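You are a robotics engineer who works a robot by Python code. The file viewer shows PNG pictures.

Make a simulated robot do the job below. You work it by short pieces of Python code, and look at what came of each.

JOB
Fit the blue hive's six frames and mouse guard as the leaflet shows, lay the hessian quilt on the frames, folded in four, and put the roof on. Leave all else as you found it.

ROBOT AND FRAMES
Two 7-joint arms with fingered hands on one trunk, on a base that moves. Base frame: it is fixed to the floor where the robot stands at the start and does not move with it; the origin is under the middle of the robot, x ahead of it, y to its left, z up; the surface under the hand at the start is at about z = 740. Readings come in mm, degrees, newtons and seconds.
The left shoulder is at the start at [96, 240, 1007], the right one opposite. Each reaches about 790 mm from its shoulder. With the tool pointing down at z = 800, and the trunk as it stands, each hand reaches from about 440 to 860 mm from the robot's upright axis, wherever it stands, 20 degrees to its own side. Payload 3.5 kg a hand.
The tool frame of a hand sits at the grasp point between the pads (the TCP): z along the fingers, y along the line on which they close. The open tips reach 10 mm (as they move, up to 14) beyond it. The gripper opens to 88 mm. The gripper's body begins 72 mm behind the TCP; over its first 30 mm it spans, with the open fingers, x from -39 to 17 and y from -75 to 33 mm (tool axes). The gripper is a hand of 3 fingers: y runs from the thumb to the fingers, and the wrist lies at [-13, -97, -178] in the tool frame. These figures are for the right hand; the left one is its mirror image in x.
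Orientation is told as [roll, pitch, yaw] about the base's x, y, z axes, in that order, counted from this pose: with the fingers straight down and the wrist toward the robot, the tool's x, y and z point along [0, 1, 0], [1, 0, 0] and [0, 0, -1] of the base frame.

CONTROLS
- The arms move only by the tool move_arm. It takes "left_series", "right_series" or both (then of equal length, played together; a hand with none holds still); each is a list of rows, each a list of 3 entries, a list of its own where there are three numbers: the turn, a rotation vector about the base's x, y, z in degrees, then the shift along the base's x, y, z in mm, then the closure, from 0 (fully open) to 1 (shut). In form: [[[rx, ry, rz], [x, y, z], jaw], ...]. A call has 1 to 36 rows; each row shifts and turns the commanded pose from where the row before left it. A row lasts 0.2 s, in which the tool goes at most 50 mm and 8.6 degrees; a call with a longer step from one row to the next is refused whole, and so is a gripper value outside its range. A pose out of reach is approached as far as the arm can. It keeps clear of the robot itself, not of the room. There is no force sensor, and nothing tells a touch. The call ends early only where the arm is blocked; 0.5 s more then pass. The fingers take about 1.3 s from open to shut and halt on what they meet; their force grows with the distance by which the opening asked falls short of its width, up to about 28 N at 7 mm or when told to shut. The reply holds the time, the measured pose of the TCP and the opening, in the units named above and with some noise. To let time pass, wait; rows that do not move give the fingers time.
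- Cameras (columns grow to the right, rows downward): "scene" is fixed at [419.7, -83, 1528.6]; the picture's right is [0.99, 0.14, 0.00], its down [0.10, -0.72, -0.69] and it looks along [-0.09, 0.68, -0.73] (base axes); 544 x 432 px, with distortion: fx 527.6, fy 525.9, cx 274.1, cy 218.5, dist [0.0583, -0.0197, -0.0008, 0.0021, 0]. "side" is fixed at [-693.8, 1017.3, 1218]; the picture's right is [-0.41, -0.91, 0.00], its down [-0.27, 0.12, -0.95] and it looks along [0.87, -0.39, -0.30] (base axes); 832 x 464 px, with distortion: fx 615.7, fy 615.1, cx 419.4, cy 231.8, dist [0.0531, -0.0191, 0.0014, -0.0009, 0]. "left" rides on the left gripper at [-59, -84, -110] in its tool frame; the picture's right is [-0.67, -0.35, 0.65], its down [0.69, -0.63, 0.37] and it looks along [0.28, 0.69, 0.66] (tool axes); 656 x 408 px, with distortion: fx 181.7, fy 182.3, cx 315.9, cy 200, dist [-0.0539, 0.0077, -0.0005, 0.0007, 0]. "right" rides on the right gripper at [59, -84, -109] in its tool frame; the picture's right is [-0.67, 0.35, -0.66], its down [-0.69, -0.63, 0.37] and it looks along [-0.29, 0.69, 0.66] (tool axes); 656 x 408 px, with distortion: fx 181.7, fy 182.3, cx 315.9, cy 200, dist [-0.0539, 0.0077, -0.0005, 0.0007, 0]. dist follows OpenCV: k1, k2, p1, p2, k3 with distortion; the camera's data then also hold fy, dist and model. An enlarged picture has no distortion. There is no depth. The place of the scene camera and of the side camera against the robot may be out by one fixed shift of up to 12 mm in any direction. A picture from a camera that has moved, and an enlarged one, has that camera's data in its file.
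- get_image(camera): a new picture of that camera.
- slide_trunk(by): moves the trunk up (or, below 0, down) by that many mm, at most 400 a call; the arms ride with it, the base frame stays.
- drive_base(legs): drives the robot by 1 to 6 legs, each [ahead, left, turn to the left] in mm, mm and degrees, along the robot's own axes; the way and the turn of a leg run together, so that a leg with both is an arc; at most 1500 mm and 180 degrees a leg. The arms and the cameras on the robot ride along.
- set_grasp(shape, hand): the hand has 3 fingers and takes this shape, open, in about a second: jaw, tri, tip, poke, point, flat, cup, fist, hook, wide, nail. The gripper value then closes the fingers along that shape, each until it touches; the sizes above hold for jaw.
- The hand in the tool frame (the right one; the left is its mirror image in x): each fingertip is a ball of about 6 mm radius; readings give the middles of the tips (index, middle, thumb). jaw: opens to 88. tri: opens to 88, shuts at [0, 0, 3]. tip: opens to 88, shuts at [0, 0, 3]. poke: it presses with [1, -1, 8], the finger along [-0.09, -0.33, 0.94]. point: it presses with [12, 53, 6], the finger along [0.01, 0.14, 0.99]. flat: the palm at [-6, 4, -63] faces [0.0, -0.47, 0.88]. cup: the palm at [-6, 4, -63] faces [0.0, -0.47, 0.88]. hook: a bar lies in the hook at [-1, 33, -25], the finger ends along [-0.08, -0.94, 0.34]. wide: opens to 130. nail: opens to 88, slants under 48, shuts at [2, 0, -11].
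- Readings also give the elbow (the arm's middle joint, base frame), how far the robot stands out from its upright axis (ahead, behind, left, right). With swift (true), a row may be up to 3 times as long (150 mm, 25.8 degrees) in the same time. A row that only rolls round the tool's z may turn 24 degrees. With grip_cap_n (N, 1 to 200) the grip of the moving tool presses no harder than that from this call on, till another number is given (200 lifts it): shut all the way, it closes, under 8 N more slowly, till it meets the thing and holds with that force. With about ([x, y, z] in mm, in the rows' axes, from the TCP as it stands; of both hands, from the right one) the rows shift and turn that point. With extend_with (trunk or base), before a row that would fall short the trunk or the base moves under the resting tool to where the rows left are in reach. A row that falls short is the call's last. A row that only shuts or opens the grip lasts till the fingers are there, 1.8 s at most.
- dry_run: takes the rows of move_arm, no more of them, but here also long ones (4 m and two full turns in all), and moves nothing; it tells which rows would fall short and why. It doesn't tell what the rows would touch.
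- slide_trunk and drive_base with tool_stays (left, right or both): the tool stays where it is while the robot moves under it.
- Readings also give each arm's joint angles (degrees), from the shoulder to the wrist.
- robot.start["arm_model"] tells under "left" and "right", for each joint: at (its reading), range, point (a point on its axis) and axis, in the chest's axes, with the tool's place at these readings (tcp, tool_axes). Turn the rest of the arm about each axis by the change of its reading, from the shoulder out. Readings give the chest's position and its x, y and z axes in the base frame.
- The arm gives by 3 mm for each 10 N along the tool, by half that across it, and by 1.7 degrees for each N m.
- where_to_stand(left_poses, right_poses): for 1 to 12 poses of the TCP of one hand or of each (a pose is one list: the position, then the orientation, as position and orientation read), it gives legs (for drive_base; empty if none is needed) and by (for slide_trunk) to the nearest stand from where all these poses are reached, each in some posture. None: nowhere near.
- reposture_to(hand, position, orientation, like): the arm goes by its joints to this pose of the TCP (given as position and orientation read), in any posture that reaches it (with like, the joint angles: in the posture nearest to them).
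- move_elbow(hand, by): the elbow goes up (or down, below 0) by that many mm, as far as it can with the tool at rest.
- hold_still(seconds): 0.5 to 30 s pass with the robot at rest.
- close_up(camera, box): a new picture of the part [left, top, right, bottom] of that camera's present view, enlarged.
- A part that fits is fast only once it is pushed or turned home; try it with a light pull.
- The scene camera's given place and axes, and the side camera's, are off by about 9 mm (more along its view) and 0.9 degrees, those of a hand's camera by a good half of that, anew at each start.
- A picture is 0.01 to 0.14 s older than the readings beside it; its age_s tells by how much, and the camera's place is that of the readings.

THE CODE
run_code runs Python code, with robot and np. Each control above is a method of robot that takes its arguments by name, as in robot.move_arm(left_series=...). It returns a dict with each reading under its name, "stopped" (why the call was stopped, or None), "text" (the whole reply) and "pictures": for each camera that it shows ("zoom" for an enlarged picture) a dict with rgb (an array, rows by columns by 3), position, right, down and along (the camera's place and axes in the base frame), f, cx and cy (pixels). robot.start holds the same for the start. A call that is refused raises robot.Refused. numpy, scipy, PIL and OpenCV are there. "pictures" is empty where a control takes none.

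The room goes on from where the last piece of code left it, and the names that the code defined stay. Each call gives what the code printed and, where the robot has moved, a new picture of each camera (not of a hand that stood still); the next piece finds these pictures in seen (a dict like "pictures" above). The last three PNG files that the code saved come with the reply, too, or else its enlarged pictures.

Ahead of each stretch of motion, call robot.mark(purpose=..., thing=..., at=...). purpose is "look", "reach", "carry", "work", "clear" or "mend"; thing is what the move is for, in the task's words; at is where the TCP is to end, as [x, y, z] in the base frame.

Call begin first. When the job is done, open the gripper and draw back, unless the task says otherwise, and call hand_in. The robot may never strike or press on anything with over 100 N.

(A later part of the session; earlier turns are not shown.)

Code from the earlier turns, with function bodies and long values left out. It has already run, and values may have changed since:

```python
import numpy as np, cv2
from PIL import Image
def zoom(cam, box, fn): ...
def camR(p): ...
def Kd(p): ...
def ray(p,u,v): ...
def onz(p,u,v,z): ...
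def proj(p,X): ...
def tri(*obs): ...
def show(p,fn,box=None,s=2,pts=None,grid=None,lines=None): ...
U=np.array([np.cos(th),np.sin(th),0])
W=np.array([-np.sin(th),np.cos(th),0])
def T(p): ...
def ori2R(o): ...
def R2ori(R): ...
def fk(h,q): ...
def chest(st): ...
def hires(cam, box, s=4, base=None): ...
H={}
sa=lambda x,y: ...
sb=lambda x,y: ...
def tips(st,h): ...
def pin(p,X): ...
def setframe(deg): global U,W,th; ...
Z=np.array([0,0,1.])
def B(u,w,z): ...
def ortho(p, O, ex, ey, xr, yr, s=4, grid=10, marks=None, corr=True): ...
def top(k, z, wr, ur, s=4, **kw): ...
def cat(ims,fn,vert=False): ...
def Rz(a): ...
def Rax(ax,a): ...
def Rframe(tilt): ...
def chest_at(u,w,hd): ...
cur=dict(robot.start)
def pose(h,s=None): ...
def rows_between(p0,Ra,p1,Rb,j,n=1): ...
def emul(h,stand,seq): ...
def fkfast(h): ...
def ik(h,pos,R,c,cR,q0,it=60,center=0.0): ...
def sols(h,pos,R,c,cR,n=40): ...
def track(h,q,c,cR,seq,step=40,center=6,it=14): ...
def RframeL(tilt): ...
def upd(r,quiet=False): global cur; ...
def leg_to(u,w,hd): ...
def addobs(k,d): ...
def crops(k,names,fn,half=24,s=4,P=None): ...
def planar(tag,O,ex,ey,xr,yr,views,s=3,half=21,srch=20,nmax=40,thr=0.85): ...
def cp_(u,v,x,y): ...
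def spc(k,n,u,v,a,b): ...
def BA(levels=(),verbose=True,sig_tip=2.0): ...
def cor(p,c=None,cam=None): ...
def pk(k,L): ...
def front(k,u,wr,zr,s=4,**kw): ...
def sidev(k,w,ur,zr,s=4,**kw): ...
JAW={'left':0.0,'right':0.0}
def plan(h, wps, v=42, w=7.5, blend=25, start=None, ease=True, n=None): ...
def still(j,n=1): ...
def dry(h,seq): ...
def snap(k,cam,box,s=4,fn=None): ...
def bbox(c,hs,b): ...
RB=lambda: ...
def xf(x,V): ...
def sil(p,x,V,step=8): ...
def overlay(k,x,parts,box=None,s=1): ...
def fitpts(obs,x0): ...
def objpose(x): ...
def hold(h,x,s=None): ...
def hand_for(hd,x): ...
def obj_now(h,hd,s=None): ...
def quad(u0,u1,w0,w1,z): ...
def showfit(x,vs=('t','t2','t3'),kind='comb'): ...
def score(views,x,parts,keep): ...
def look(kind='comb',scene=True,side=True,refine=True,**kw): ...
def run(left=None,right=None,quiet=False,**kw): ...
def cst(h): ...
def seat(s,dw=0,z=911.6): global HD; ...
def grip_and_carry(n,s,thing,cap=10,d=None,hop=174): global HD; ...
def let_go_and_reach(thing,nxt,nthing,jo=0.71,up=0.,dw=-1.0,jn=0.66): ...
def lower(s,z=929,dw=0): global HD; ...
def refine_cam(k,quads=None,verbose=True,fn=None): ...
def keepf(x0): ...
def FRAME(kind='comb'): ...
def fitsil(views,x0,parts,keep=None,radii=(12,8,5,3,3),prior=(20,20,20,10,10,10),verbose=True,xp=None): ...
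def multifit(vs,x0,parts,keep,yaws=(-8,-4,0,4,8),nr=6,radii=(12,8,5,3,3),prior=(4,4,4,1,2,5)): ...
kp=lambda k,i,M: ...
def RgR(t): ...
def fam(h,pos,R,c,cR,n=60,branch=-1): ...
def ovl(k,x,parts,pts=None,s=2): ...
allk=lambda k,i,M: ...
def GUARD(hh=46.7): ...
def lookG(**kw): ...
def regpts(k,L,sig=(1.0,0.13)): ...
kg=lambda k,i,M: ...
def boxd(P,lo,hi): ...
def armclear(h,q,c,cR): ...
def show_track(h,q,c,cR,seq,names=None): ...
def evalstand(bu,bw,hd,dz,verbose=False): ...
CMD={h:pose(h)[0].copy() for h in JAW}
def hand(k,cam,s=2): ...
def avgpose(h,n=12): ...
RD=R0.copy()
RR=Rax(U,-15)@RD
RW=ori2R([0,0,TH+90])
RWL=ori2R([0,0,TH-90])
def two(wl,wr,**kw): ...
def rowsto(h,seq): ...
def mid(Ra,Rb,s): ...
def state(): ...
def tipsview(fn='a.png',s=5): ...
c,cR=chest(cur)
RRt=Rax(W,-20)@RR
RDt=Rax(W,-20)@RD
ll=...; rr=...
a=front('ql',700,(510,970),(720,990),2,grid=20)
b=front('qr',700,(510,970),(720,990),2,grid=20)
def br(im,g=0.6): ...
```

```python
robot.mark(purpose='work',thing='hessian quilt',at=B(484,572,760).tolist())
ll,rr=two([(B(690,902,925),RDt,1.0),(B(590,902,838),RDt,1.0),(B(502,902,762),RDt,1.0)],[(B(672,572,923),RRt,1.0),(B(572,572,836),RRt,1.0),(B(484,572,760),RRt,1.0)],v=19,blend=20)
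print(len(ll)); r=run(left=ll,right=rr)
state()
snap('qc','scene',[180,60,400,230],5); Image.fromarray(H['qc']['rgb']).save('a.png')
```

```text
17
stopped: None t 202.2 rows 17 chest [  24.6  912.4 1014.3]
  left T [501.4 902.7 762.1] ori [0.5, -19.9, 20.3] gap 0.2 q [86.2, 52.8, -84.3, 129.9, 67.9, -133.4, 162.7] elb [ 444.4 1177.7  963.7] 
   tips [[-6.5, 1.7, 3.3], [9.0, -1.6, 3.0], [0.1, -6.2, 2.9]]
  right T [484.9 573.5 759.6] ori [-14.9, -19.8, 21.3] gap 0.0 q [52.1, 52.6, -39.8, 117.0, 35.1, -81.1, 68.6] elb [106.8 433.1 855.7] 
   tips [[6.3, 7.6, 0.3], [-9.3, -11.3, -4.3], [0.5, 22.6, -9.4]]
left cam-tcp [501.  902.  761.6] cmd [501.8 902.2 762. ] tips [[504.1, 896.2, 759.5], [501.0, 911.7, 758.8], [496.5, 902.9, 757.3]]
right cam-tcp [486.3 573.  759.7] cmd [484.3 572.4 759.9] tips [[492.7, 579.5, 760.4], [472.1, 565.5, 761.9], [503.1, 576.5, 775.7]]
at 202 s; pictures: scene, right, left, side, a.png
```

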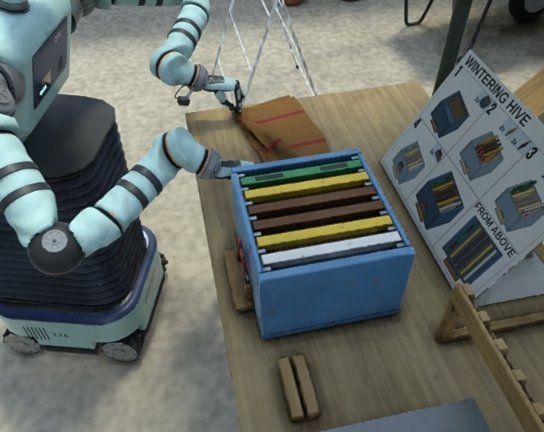

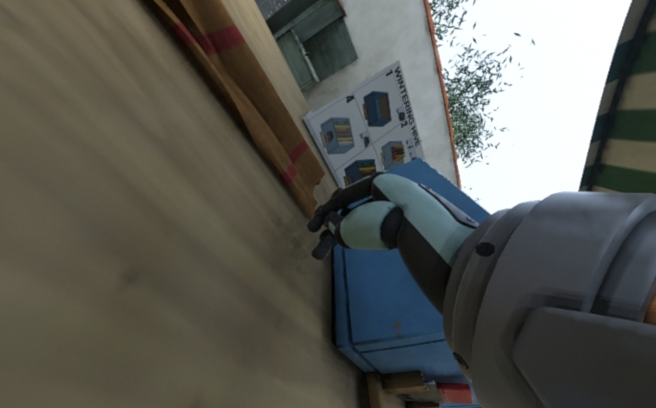

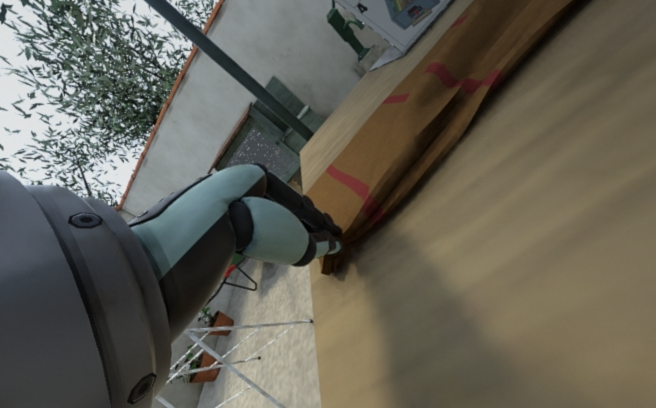

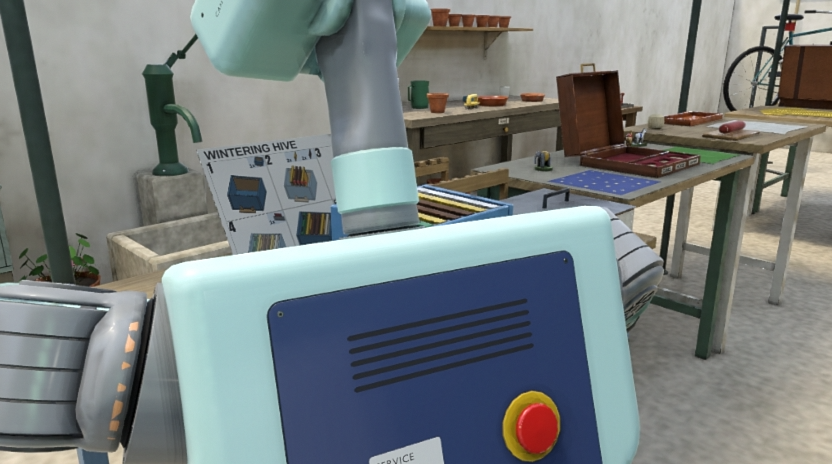

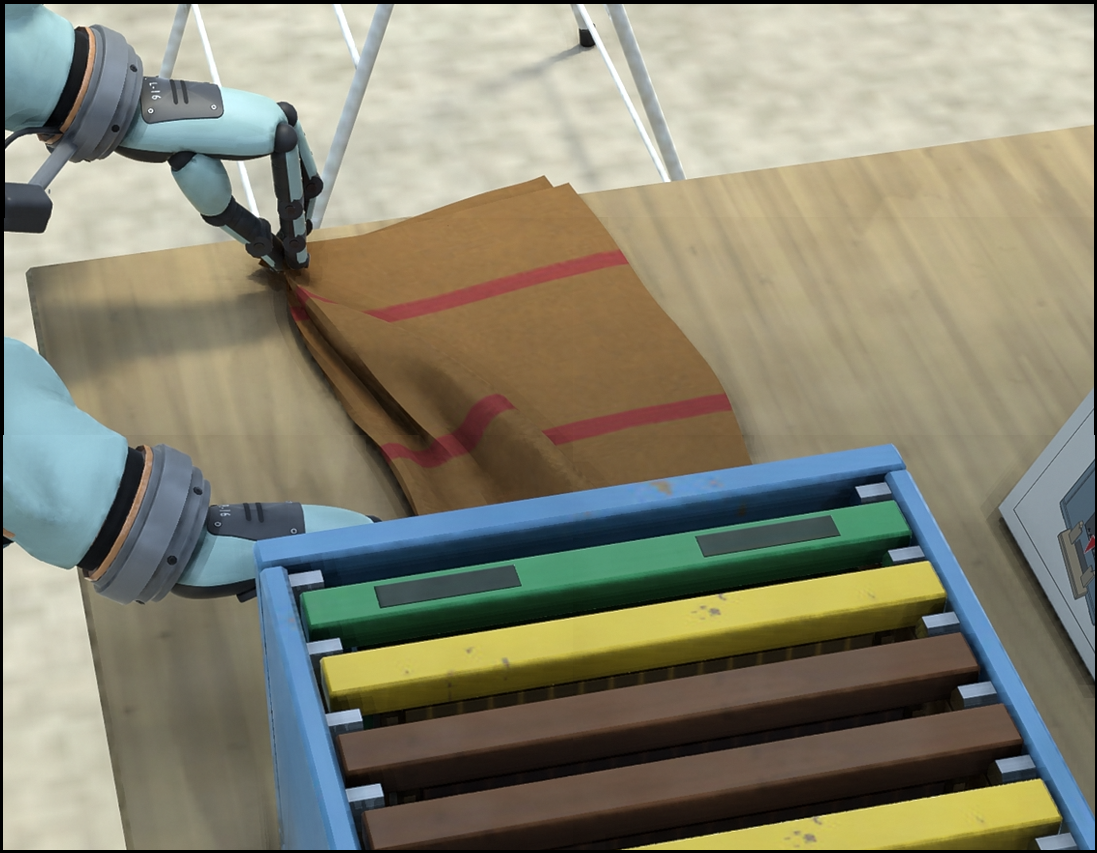

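```python
hand('qr','right',3); hand('ql','left',3)
ims=[br(top(k,745,(500,990),(440,760),2,grid=20),0.75) for k in ('qc','ql','qr')]
cat(ims[:2],'a.png'); ims[2].save('b.png')
snap('e1','right',[140,0,400,270],4); br(H['e1']['rgb'],0.7).save('c.png')
```

```text
at 202 s; pictures: a.png, b.png, c.png
```

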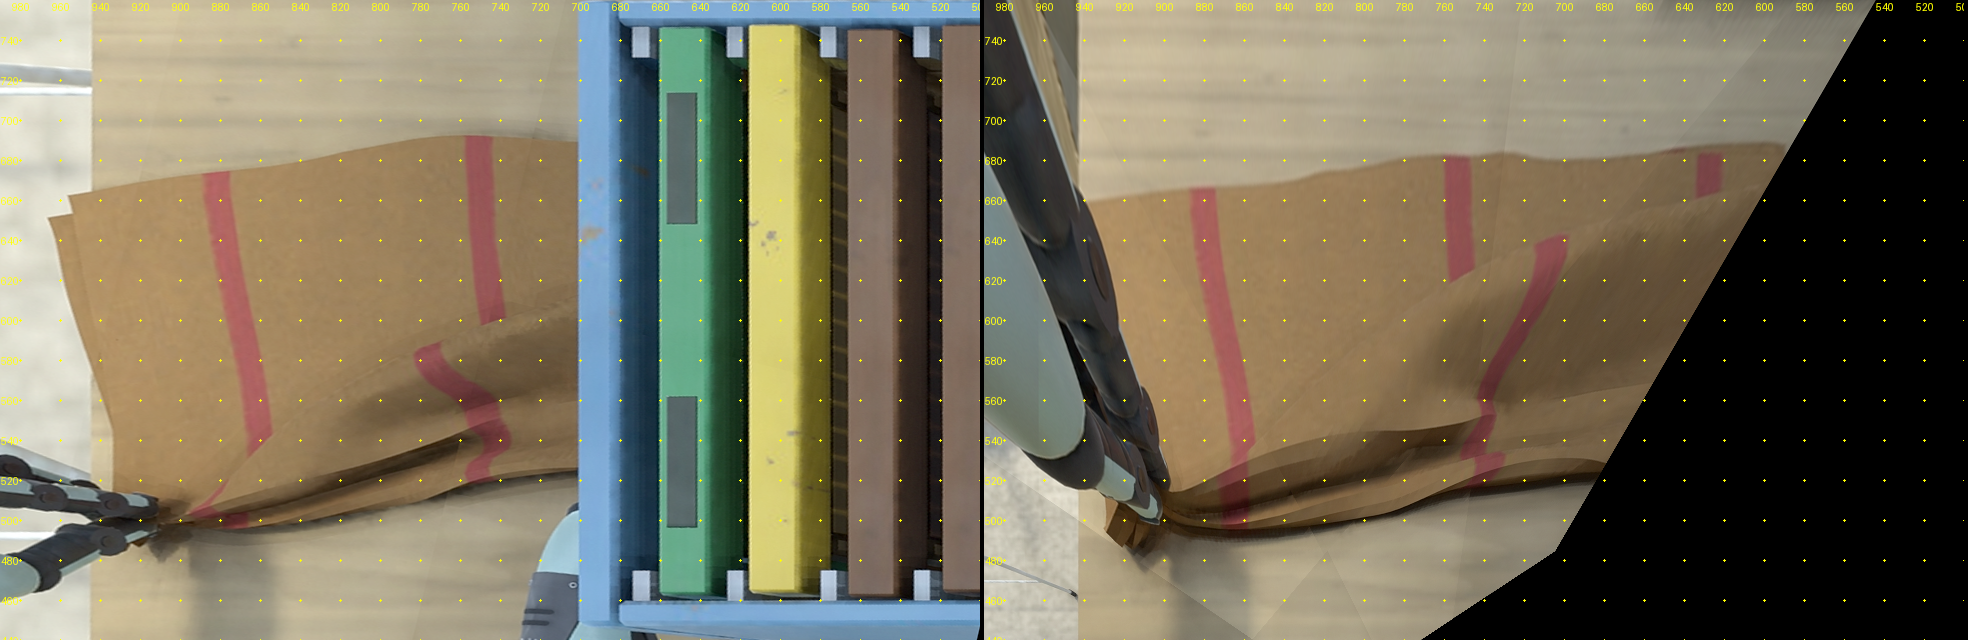

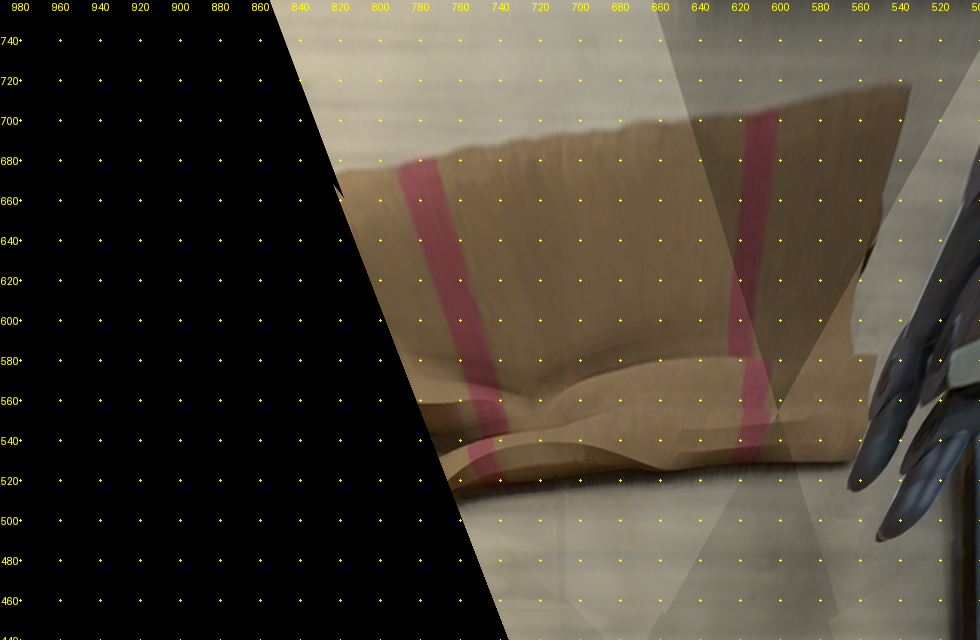

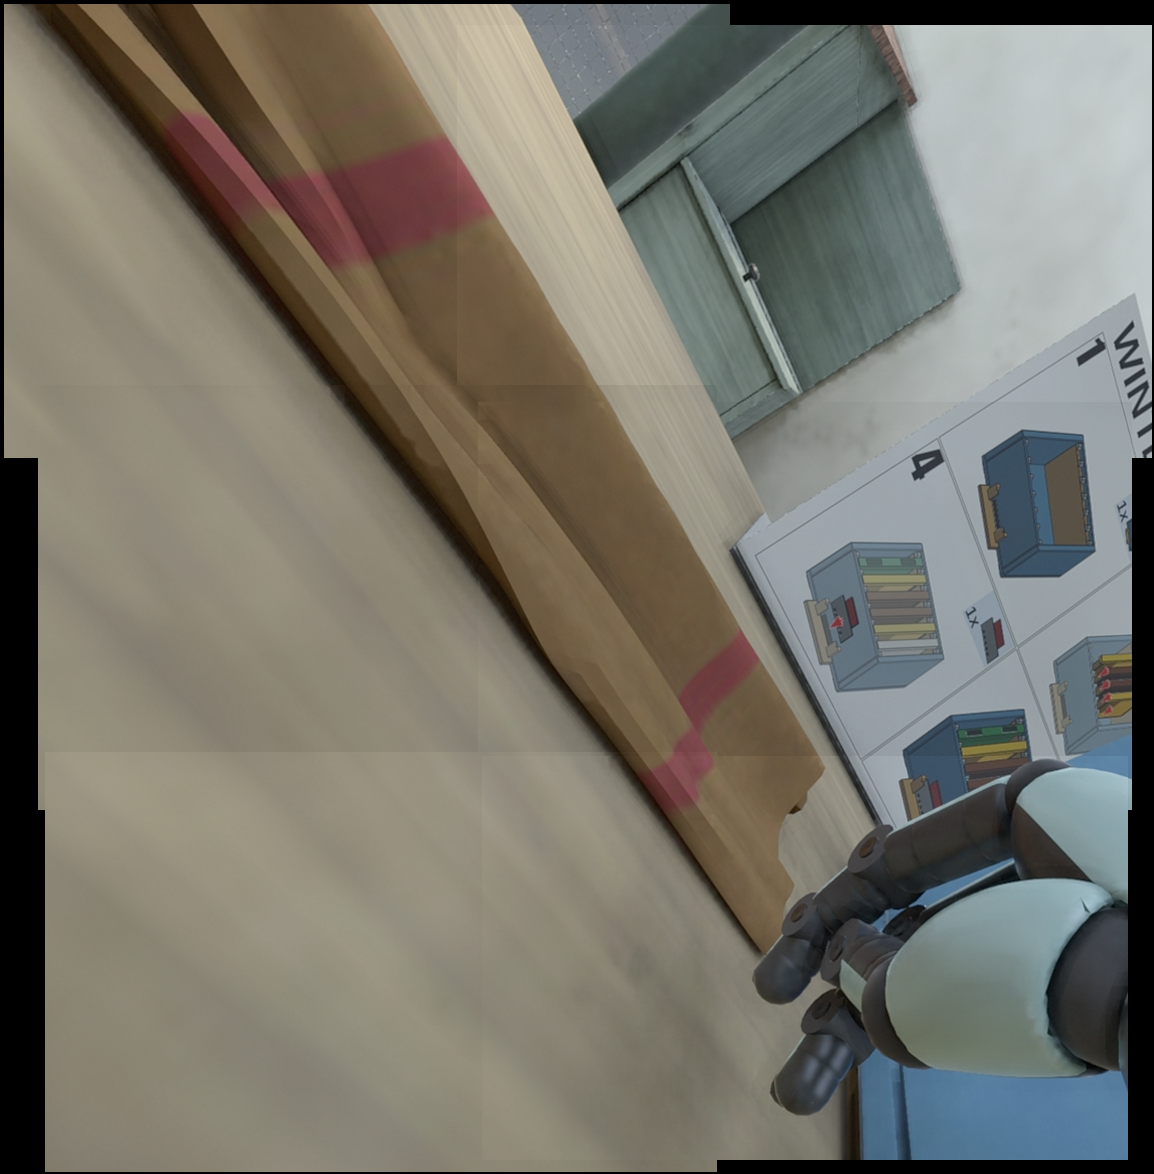

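```python
R4=Rax(U,-3)@RD
c,cR=chest(cur)
show_track('right',cur['right_joint angles'],c,cR,[(B(500,595,778),mid(RRt,R4,.5)),(B(539,602,775),R4),(B(539,602,750),R4),(B(495,598,758),R4)]);
tR=B(539,602,749.6)
robot.mark(purpose='mend',thing='hessian quilt',at=tR.tolist())
rr=plan('right',[(B(497,592,778),mid(RRt,R4,.55),0.6,20),(B(539,602,774),R4,0.6,20),(tR+4*Z,R4,0.6,10)],start=cst('right'),blend=10)
print(len(rr)); r=run(right=rr,grip_cap_n=12); JAW['right']=0.6
state()
snap('e1','right',[200,100,400,320],4); br(H['e1']['rgb'],0.7).save('c.png')
```

```text
r 0 [62, 49, -40, 110, 55, -89, 67] e0.0 mg33(J4) hive fa119 hd93 elb [151, 441, 873]
   r 1 [71, 44, -42, 93, 70, -89, 59] e0.0 mg51(J4) hive fa81 hd91 elb [195, 464, 895]
   r 2 [69, 43, -43, 91, 66, -85, 58] e0.0 mg52(J4) hive fa77 hd91 elb [191, 466, 884]
   r 3 [66, 50, -42, 104, 69, -88, 64] e0.0 mg40(J4) hive fa93 hd87 elb [161, 440, 889]
7
stopped: None t 203.9 rows 7 chest [  24.9  912.5 1014.3]
  right T [540.5 601.9 750.8] ori [-2.9, -0.1, 20.5] gap 34.9 q [68.1, 42.8, -40.3, 92.3, 66.2, -87.0, 58.2] elb [185.5 471.2 880.4] 
   tips [[4.9, 23.6, 2.5], [-8.5, 21.7, 3.0], [-0.5, -24.1, 3.5]]
left cam-tcp [501.1 902.1 761.7] cmd [501.8 902.2 762. ] tips [[504.1, 896.4, 759.6], [501.0, 911.9, 758.9], [496.6, 903.1, 757.4]]
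right cam-tcp [540.4 600.4 751.1] cmd [539.5 602.  752.8] tips [[564.1, 606.6, 748.1], [562.2, 593.2, 748.3], [516.4, 601.4, 747.3]]
at 204 s; pictures: scene, right, side, c.png
```

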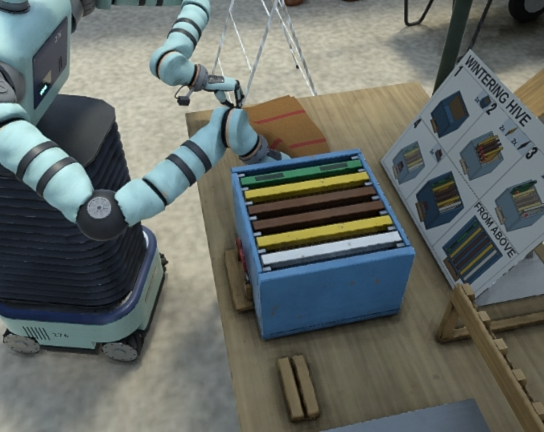

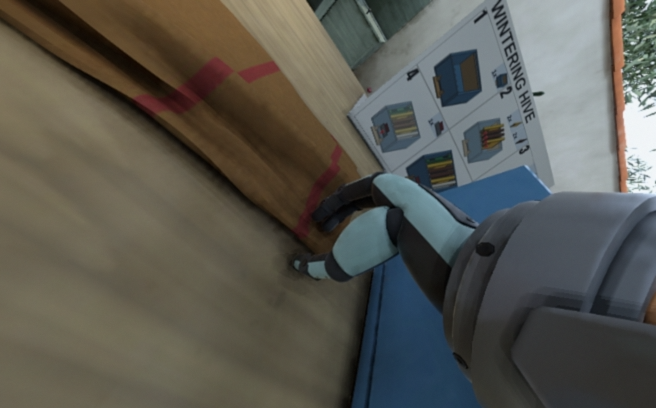

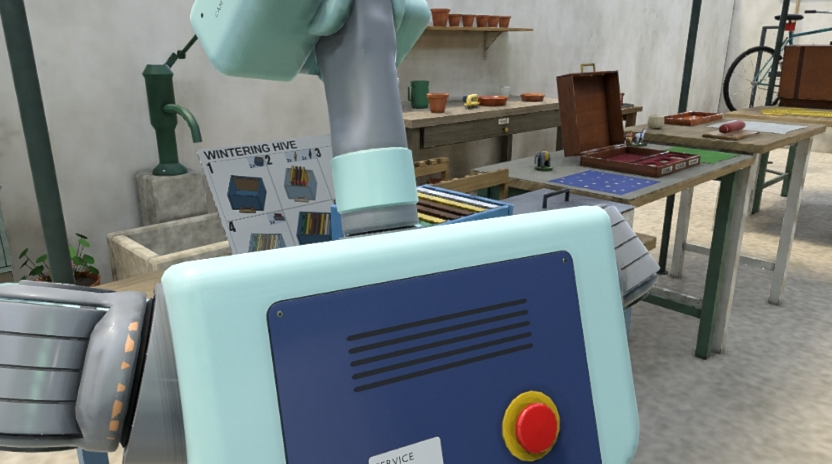

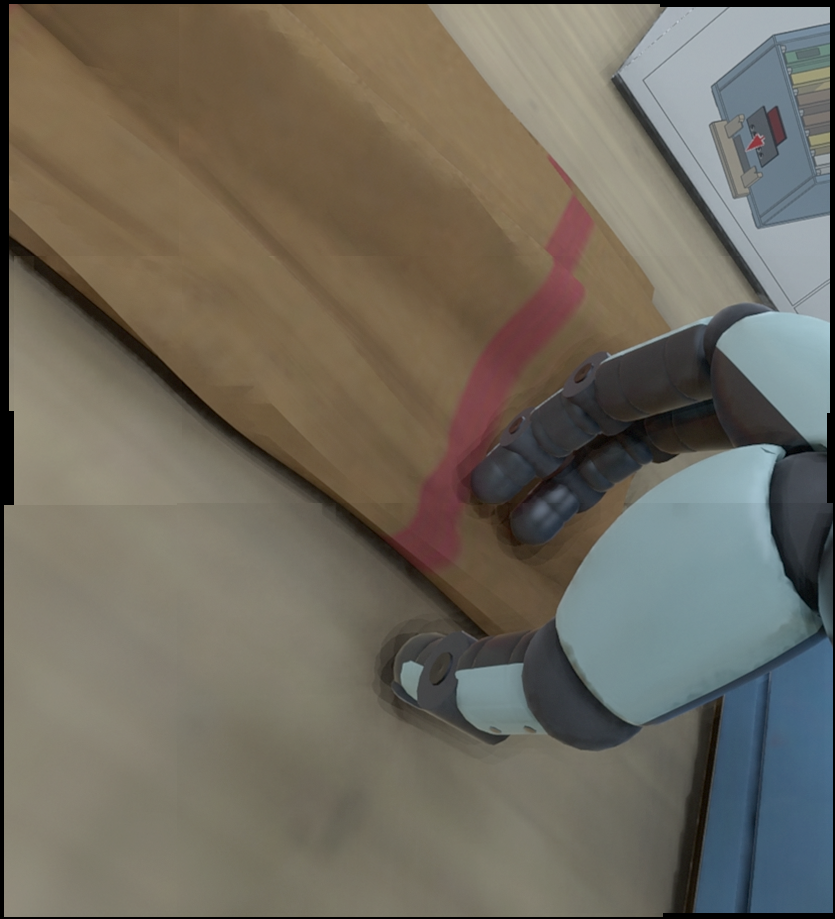

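```python
CMD['right']=B(540.2,601.5,751)
r=run(right=[[[0,0,0],(-0.6*Z).tolist(),0.6]]+still(1.0,2),grip_cap_n=12); JAW['right']=1.0
state()
snap('e1','right',[200,100,400,320],4); br(H['e1']['rgb'],0.7).save('c.png')
```

```text
stopped: None t 205.6 rows 3 chest [  24.6  912.7 1014.4]
  right T [539.5 600.9 751.9] ori [-2.9, -0.2, 20.5] gap 0.1 q [68.1, 42.8, -40.3, 92.3, 66.1, -86.9, 58.1] elb [185.5 471.2 880.4] 
   tips [[5.8, 5.8, 4.9], [-9.2, 3.3, 3.9], [-1.2, -9.3, 2.9]]
left cam-tcp [501.  902.4 761.7] cmd [501.8 902.2 762. ] tips [[504.0, 896.6, 759.6], [500.9, 912.1, 758.9], [496.5, 903.2, 757.4]]
right cam-tcp [540.5 600.5 751.3] cmd [540.  601.3 750.9] tips [[545.3, 606.4, 746.7], [542.7, 591.5, 748.5], [530.2, 599.7, 749.0]]
at 207 s; pictures: scene, right, side, c.png
```

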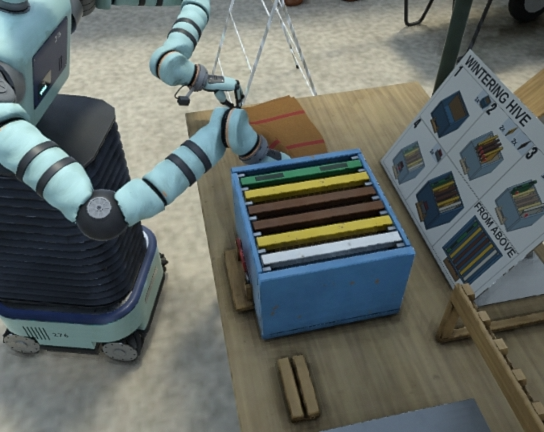

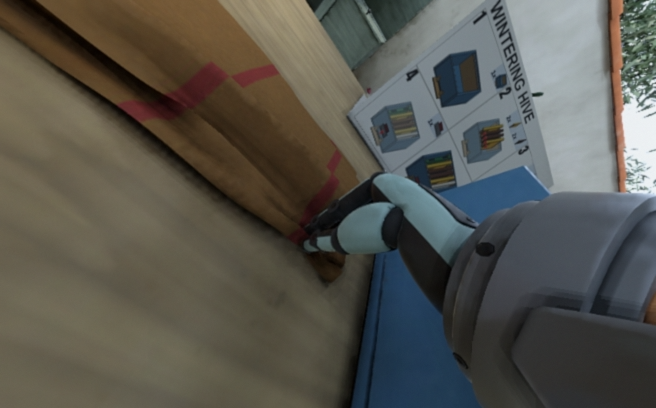

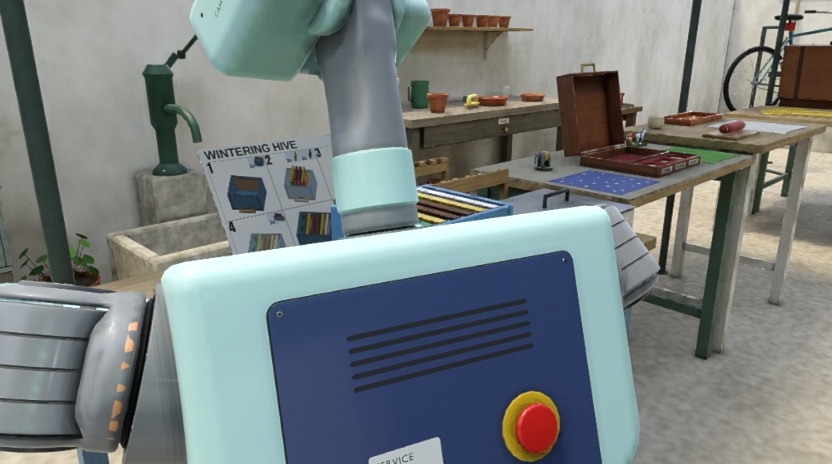

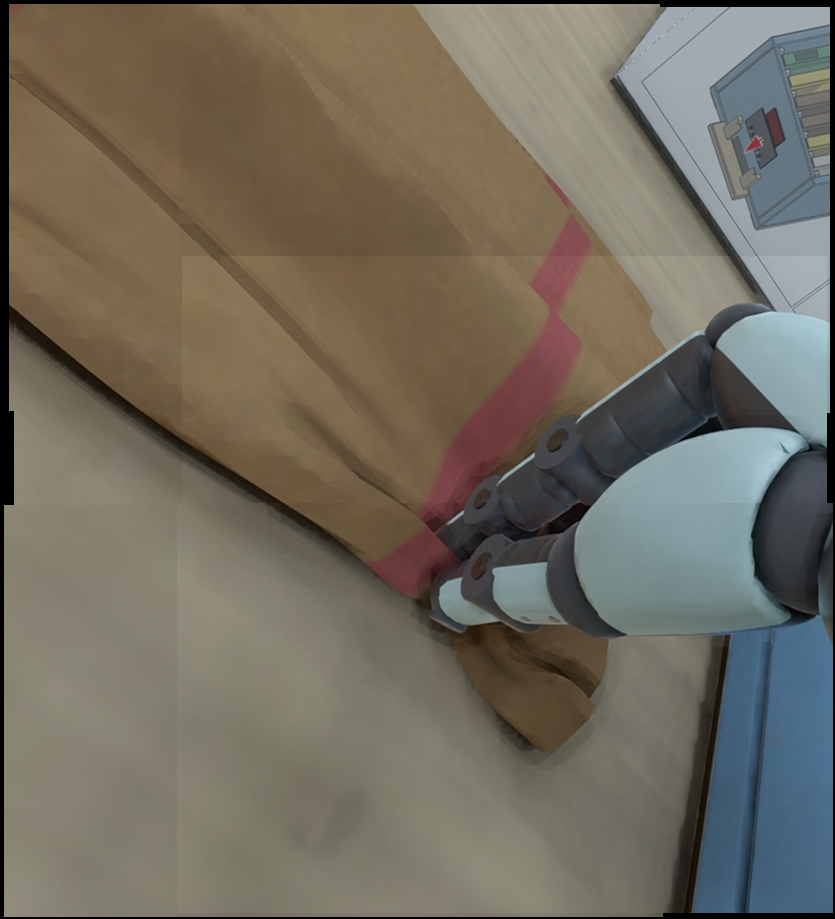

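```python
tR=B(492,589,757)
robot.mark(purpose='mend',thing='hessian quilt',at=tR.tolist())
R5=Rax(W,-10)@Rax(U,-5)@RD
rr=plan('right',[(B(532,600,758),mid(R4,R5,.2),1.0,8),(tR,R5,1.0,11)],start=cst('right'),blend=5)
print(len(rr)); r=run(right=rr)
state()
def look3(z=745,wr=(500,990),ur=(420,740),s=2,cams=('scene','left','right')):
    ims=[]
    for cam in cams:
        if cam=='scene': snap('qc','scene',[180,60,400,230],5); k='qc'
        elif cam=='side': snap('qs','side',[70,230,440,455],4); k='qs'
        else: k='q'+cam[0]; hand(k,cam,3)
        ims.append(br(top(k,z,wr,ur,s,grid=20),0.75))
    cat(ims[:2],'a.png')
    if len(ims)>2: cat(ims[2:],'b.png')
look3()
```

```text
7
stopped: None t 208.4 rows 7 chest [  24.6  912.4 1014.3]
  right T [491.  590.9 759.3] ori [-5.1, -9.7, 21.0] gap 0.1 q [56.7, 51.0, -37.1, 111.2, 54.9, -82.8, 63.6] elb [125.3 438.4 863.2] 
   tips [[5.9, 1.7, 2.7], [-10.0, 0.6, 4.1], [0.0, -5.9, 4.3]]
left cam-tcp [501.1 901.9 761.7] cmd [501.8 902.2 762. ] tips [[504.0, 896.2, 759.7], [500.9, 911.8, 759.0], [496.4, 902.9, 757.5]]
right cam-tcp [490.5 588.6 759.2] cmd [491.7 589.6 757.7] tips [[493.2, 596.6, 756.4], [492.2, 580.6, 756.3], [485.9, 590.5, 754.1]]
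at 209 s; pictures: scene, right, side, a.png, b.png
```

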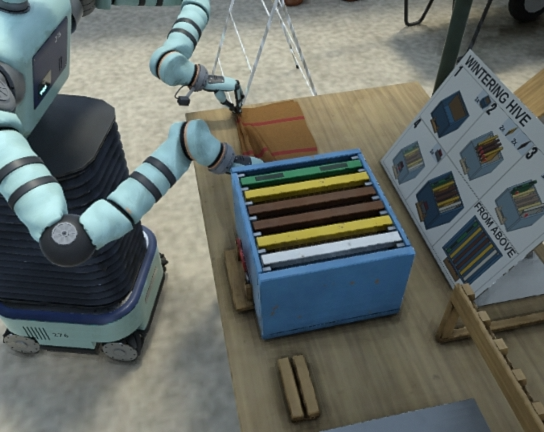

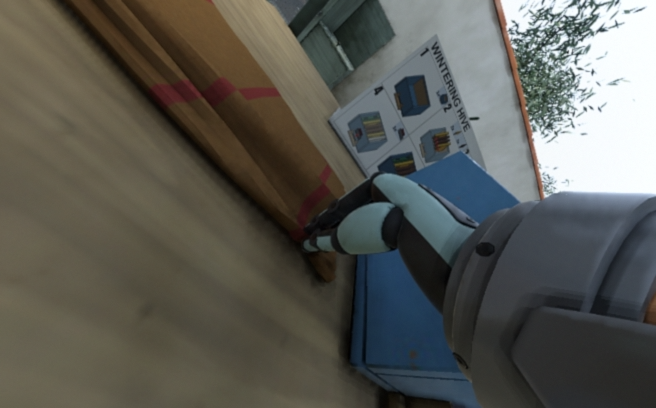

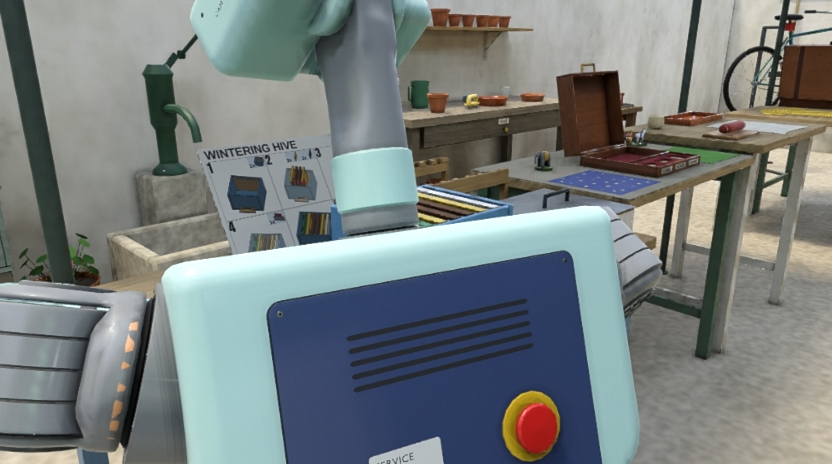

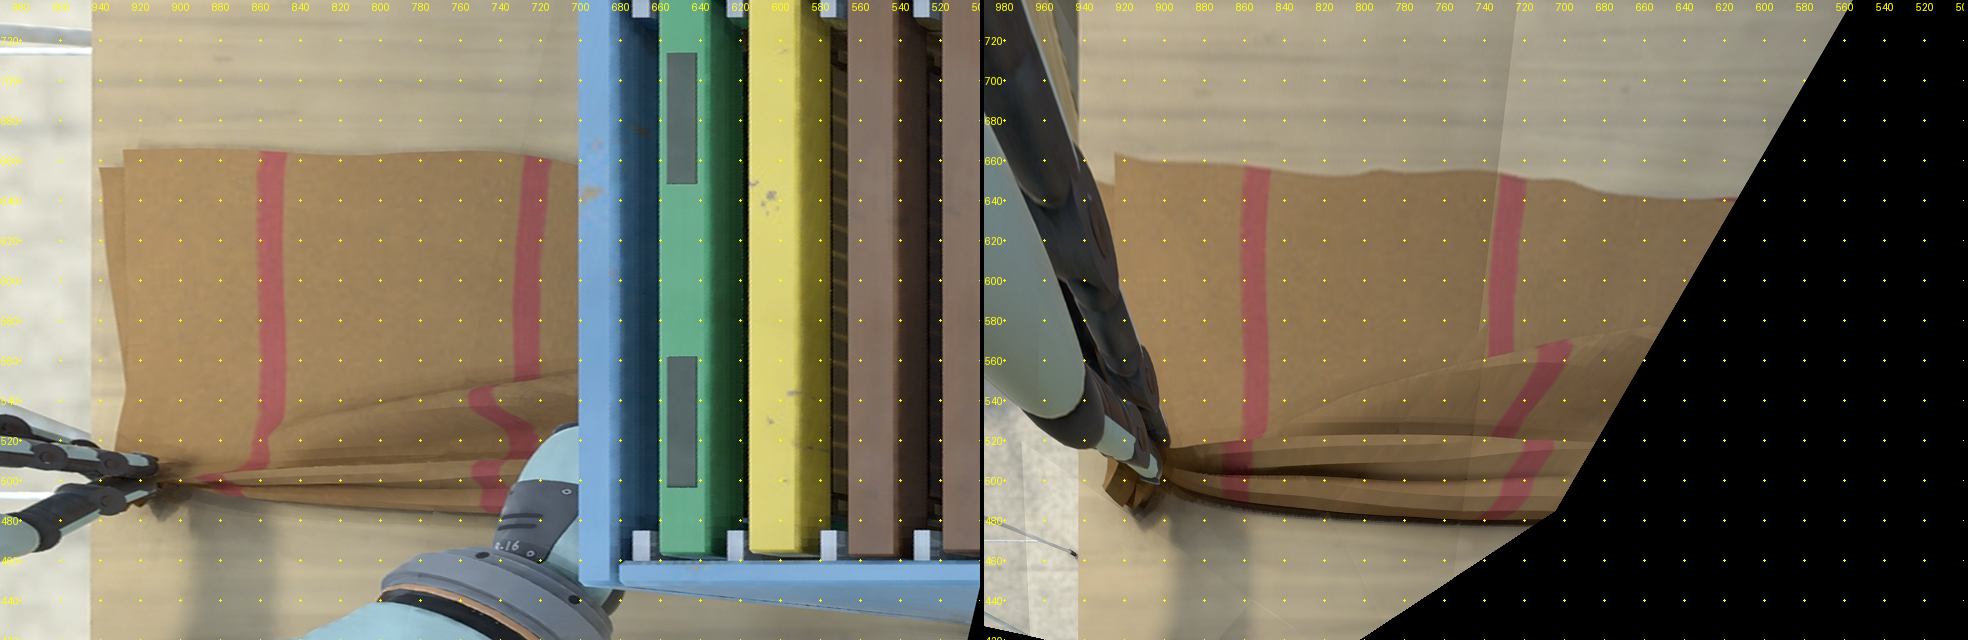

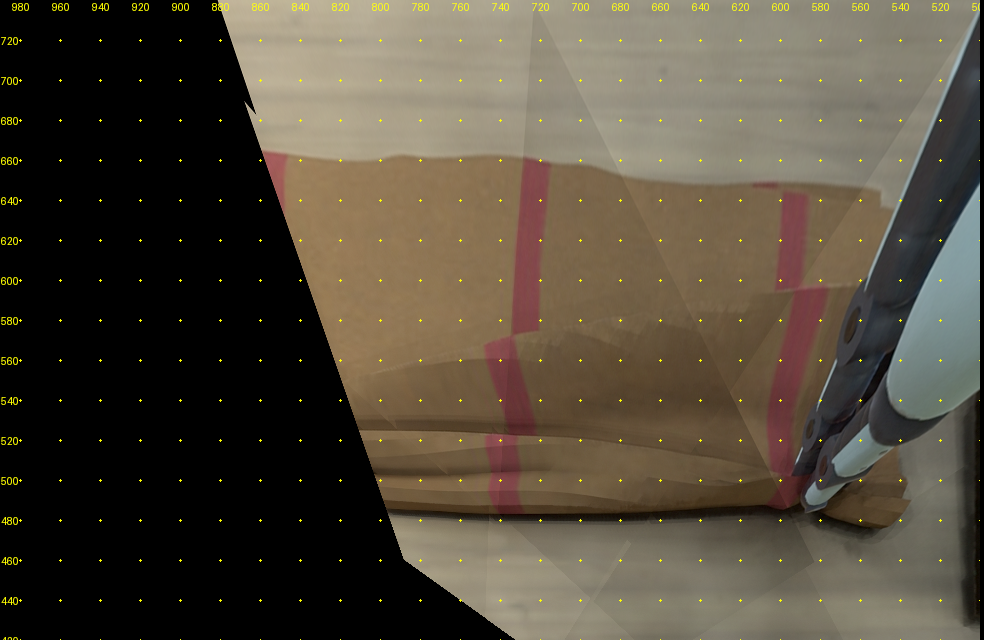

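```python
c,cR=chest(cur)
uN,uF,wM=508,640,735
sR=[(B(490,600,800),R5),(B(500,700,830),mid(RD,RW,.7)),(B(uN,wM,800),RW),(B(uN,wM,750),RW),(B(uN,wM,960),RW)]
sL=[(B(510,900,800),Rax(W,-10)@RD),(B(610,800,830),mid(RD,RWL,.7)),(B(uF,wM,800),RWL),(B(uF,wM,750),RWL),(B(uF,wM,960),RWL)]
lr=show_track('right',cur['right_joint angles'],c,cR,sR); lL=show_track('left',cur['left_joint angles'],c,cR,sL)
print(dry('right',sR)); print(dry('left',sL))
for (bu,bw,hd,dz) in [(-20,480,-18,150),(20,400,0,150),(-20,520,-18,100),(0,450,-10,150)]:
    print(bu,bw,hd,dz)
    c2,cR2=chest_at(bu,bw,hd); c2=c2+dz*Z
    show_track('right',lr[-1][0],c2,cR2,[(B(486,480,1110),RW),(B(486,450,1085),RW),(B(486,290,925),RW),(B(486,240,970),RW)])
    show_track('left',lL[-1][0],c2,cR2,[(B(618,480,1110),RWL),(B(618,450,1085),RWL),(B(618,290,925),RWL),(B(618,260,970),RWL)])
```

```text
r 0 [62, 52, -37, 113, 61, -90, 68] e0.0 mg30(J4) hive fa124 hd92 elb [145, 433, 883]
   r 1 [81, 43, -43, 87, 115, -89, -2] e0.0 mg49(J5) hive fa99 hd140 elb [224, 475, 932]
   r 2 [83, 30, -42, 69, 126, -104, -27] e0.0 mg37(J5) hive fa96 hd148 elb [260, 533, 920]
   r 3 [78, 27, -40, 66, 120, -102, -32] e0.0 mg43(J5) hive fa95 hd134 elb [252, 542, 891]
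   r 4 [101, 33, -39, 64, 143, -119, -11] e0.0 mg20(J5) hive fa169 hd247 elb [281, 539, 1014]
   l 0 [90, 58, -75, 128, 79, -123, 150] e0.0 mg16(J4) hive fa413 hd407 elb [446, 1191, 991]
   l 1 [91, 49, -60, 83, 97, -68, 27] e0.0 mg61(J4) hive fa399 hd319 elb [453, 1150, 987]
   l 2 [94, 24, -46, 38, 112, -81, -24] e0.0 mg35(J4) hive fa334 hd252 elb [438, 1023, 965]
   l 3 [90, 20, -41, 33, 106, -78, -30] e0.0 mg30(J4) hive fa328 hd252 elb [428, 1011, 941]
   l 4 [110, 22, -28, 28, 108, -104, -13] e0.0 mg26(J4) hive fa397 hd285 elb [431, 992, 1052]
every row is in reach
right fingertips at the last pose, as now bent (base frame): [[207.0, 866.0, 955.0], [222.0, 870.0, 954.0], [215.0, 861.0, 954.0]]
every row is in reach
left fingertips at the last pose, as now bent (base frame): [[332.0, 910.0, 957.0], [344.0, 920.0, 957.0], [335.0, 920.0, 957.0]]
-20 480 -18 150
   r 0 [105, 14, -43, 72, 127, -104, 3] e0.0 mg37(J5) hive fa269 hd283 elb [335, 184, 1161]
   r 1 [100, 18, -43, 77, 126, -104, 2] e0.0 mg37(J5) hive fa258 hd259 elb [329, 157, 1138]
   r 2 [75, 34, -41, 85, 122, -101, -21] e0.0 mg42(J5) hive fa189 hd99 elb [256, 55, 1036]
   r 3 [78, 41, -39, 84, 132, -106, -21] e0.0 mg32(J5) hive fa247 hd145 elb [249, 25, 1069]
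   l 0 [83, 57, -25, 83, 133, -113, 7] e0.0 mg30(J5) hive fa331 hd283 elb [464, 754, 1135]
   l 1 [82, 53, -27, 83, 127, -109, 6] e0.0 mg36(J5) hive fa306 hd259 elb [467, 737, 1122]
   l 2 [81, 25, -34, 61, 98, -87, -10] e0.0 mg48(J2) hive fa157 hd99 elb [453, 606, 1051]
   l 3 [88, 22, -34, 56, 99, -90, -7] e0.0 mg44(J2) hive fa183 hd144 elb [456, 576, 1083]
20 400 0 150
   r 0 [101, 33, -46, 99, 121, -95, 25] e0.0 mg42(J5) hive fa270 hd284 elb [453, 129, 1161]
   r 1 [95, 37, -46, 104, 120, -94, 23] e0.0 mg39(J4) hive fa266 hd259 elb [446, 98, 1142]
   r 2 [61, 58, -39, 117, 114, -82, -5] e0.0 mg27(J4) hive fa194 hd99 elb [343, -43, 1050]
   r 3 [61, 68, -34, 118, 126, -85, -10] e0.0 mg26(J4) hive fa252 hd145 elb [322, -76, 1090]
   l 0 [91, 41, -29, 76, 134, -118, 3] e0.0 mg29(J5) hive fa313 hd284 elb [438, 726, 1135]
   l 1 [90, 37, -31, 77, 129, -113, 2] e0.0 mg35(J5) hive fa292 hd259 elb [441, 710, 1121]
   l 2 [86, 11, -39, 58, 100, -89, -15] e0.0 mg34(J2) hive fa157 hd99 elb [430, 587, 1055]
   l 3 [93, 8, -39, 52, 102, -91, -12] e0.0 mg31(J2) hive fa185 hd144 elb [436, 560, 1090]
-20 520 -18 100
   r 0 [109, 20, -41, 72, 136, -110, 5] e0.0 mg28(J5) hive fa251 hd283 elb [331, 201, 1142]
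   r 1 [104, 24, -40, 77, 135, -110, 4] e0.0 mg28(J5) hive fa238 hd258 elb [325, 174, 1119]
   r 2 [78, 40, -38, 85, 131, -107, -19] e0.0 mg32(J5) hive fa182 hd99 elb [253, 71, 1017]
   r 3 [83, 47, -38, 82, 142, -112, -20] e0.0 mg22(J5) hive fa238 hd145 elb [244, 48, 1054]
   l 0 [94, 52, -28, 75, 134, -118, 13] e0.0 mg29(J5) hive fa319 hd283 elb [476, 751, 1119]
   l 1 [93, 48, -29, 75, 129, -113, 11] e0.0 mg35(J5) hive fa295 hd258 elb [478, 733, 1106]
   l 2 [90, 21, -34, 53, 99, -90, -8] e0.0 mg43(J2) hive fa150 hd99 elb [455, 605, 1040]
   l 3 [99, 16, -33, 42, 100, -92, -8] e0.0 mg38(J2) hive fa179 hd144 elb [448, 568, 1081]
0 450 -10 150
   r 0 [102, 24, -45, 87, 125, -99, 14] e0.0 mg39(J5) hive fa261 hd284 elb [389, 152, 1157]
   r 1 [97, 28, -44, 92, 124, -99, 12] e0.0 mg39(J5) hive fa254 hd259 elb [382, 123, 1136]
   r 2 [68, 46, -41, 101, 120, -93, -14] e0.0 mg42(J4) hive fa193 hd99 elb [290, 6, 1038]
   r 3 [70, 55, -38, 102, 131, -97, -16] e0.0 mg33(J5) hive fa252 hd145 elb [277, -24, 1073]
   l 0 [87, 49, -27, 81, 133, -115, 7] e0.0 mg31(J5) hive fa324 hd283 elb [458, 746, 1132]
   l 1 [86, 45, -29, 81, 127, -111, 5] e0.0 mg36(J5) hive fa300 hd259 elb [461, 729, 1119]
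   l 2 [83, 18, -37, 60, 98, -88, -11] e0.0 mg41(J2) hive fa157 hd99 elb [446, 601, 1052]
   l 3 [91, 15, -36, 54, 100, -90, -9] e0.0 mg37(J2) hive fa184 hd144 elb [450, 571, 1086]
at 209 s; pictures: scene, side
```

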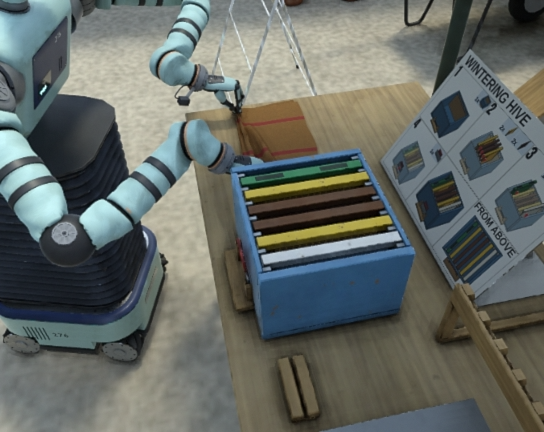

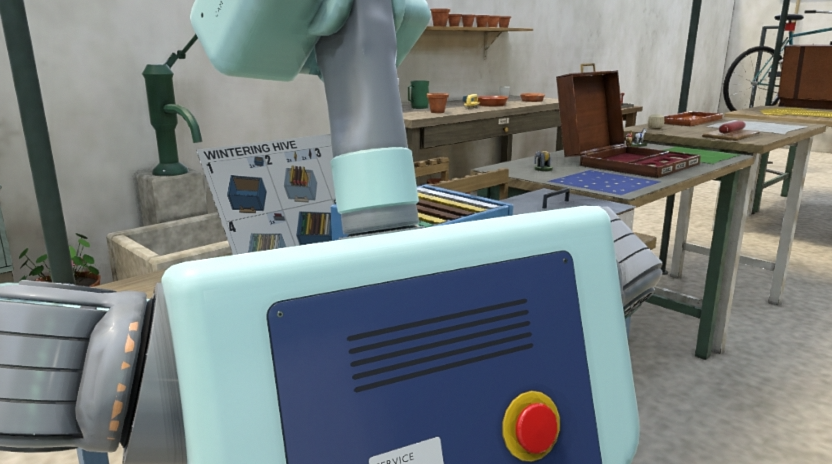

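```python
robot.mark(purpose='clear',thing='hessian quilt',at=B(488,600,800).tolist())
pl,Rl=cst('left'); pr,Rr=cst('right')
ll=still(0.62)+plan('left',[(pl+14*Z-3*U,Rl,0.55,10),(B(505,896,805),Rax(W,-8)@RD,0.5,22)],start=(pl,Rl),blend=5,n=4)
rr=still(0.62)+plan('right',[(pr+14*Z-3*U,Rr,0.55,10),(B(490,600,803),Rax(Z,8)@Rr,0.5,22)],start=(pr,Rr),blend=5,n=4)
for rows in (ll,rr):
    for i,j in enumerate([0.62,0.6,0.55,0.5,0.5]): rows[i][2]=j
r=run(left=ll,right=rr); JAW['left']=JAW['right']=0.5
look3()
```

```text
stopped: None t 211.0 rows 5 chest [  25.1  913.9 1013. ]
  left T [505.5 896.7 805.6] ori [-0.3, -7.8, 21.1] gap 43.2 q [93.1, 57.5, -75.8, 127.9, 83.6, -122.9, 151.0] elb [ 449.4 1187.9 1006.4] 
   tips [[-5.6, 27.7, 3.1], [9.0, 27.9, 3.6], [0.1, -28.2, 4.0]]
  right T [491.  600.3 802.6] ori [-5.3, -10.0, 28.7] gap 43.0 q [61.2, 54.4, -35.0, 113.3, 65.0, -82.6, 56.6] elb [134.3 426.4 889. ] 
   tips [[5.6, 27.9, 2.8], [-10.1, 27.9, 3.0], [-0.5, -28.0, 3.3]]
at 211 s; pictures: scene, right, left, side, a.png, b.png
```

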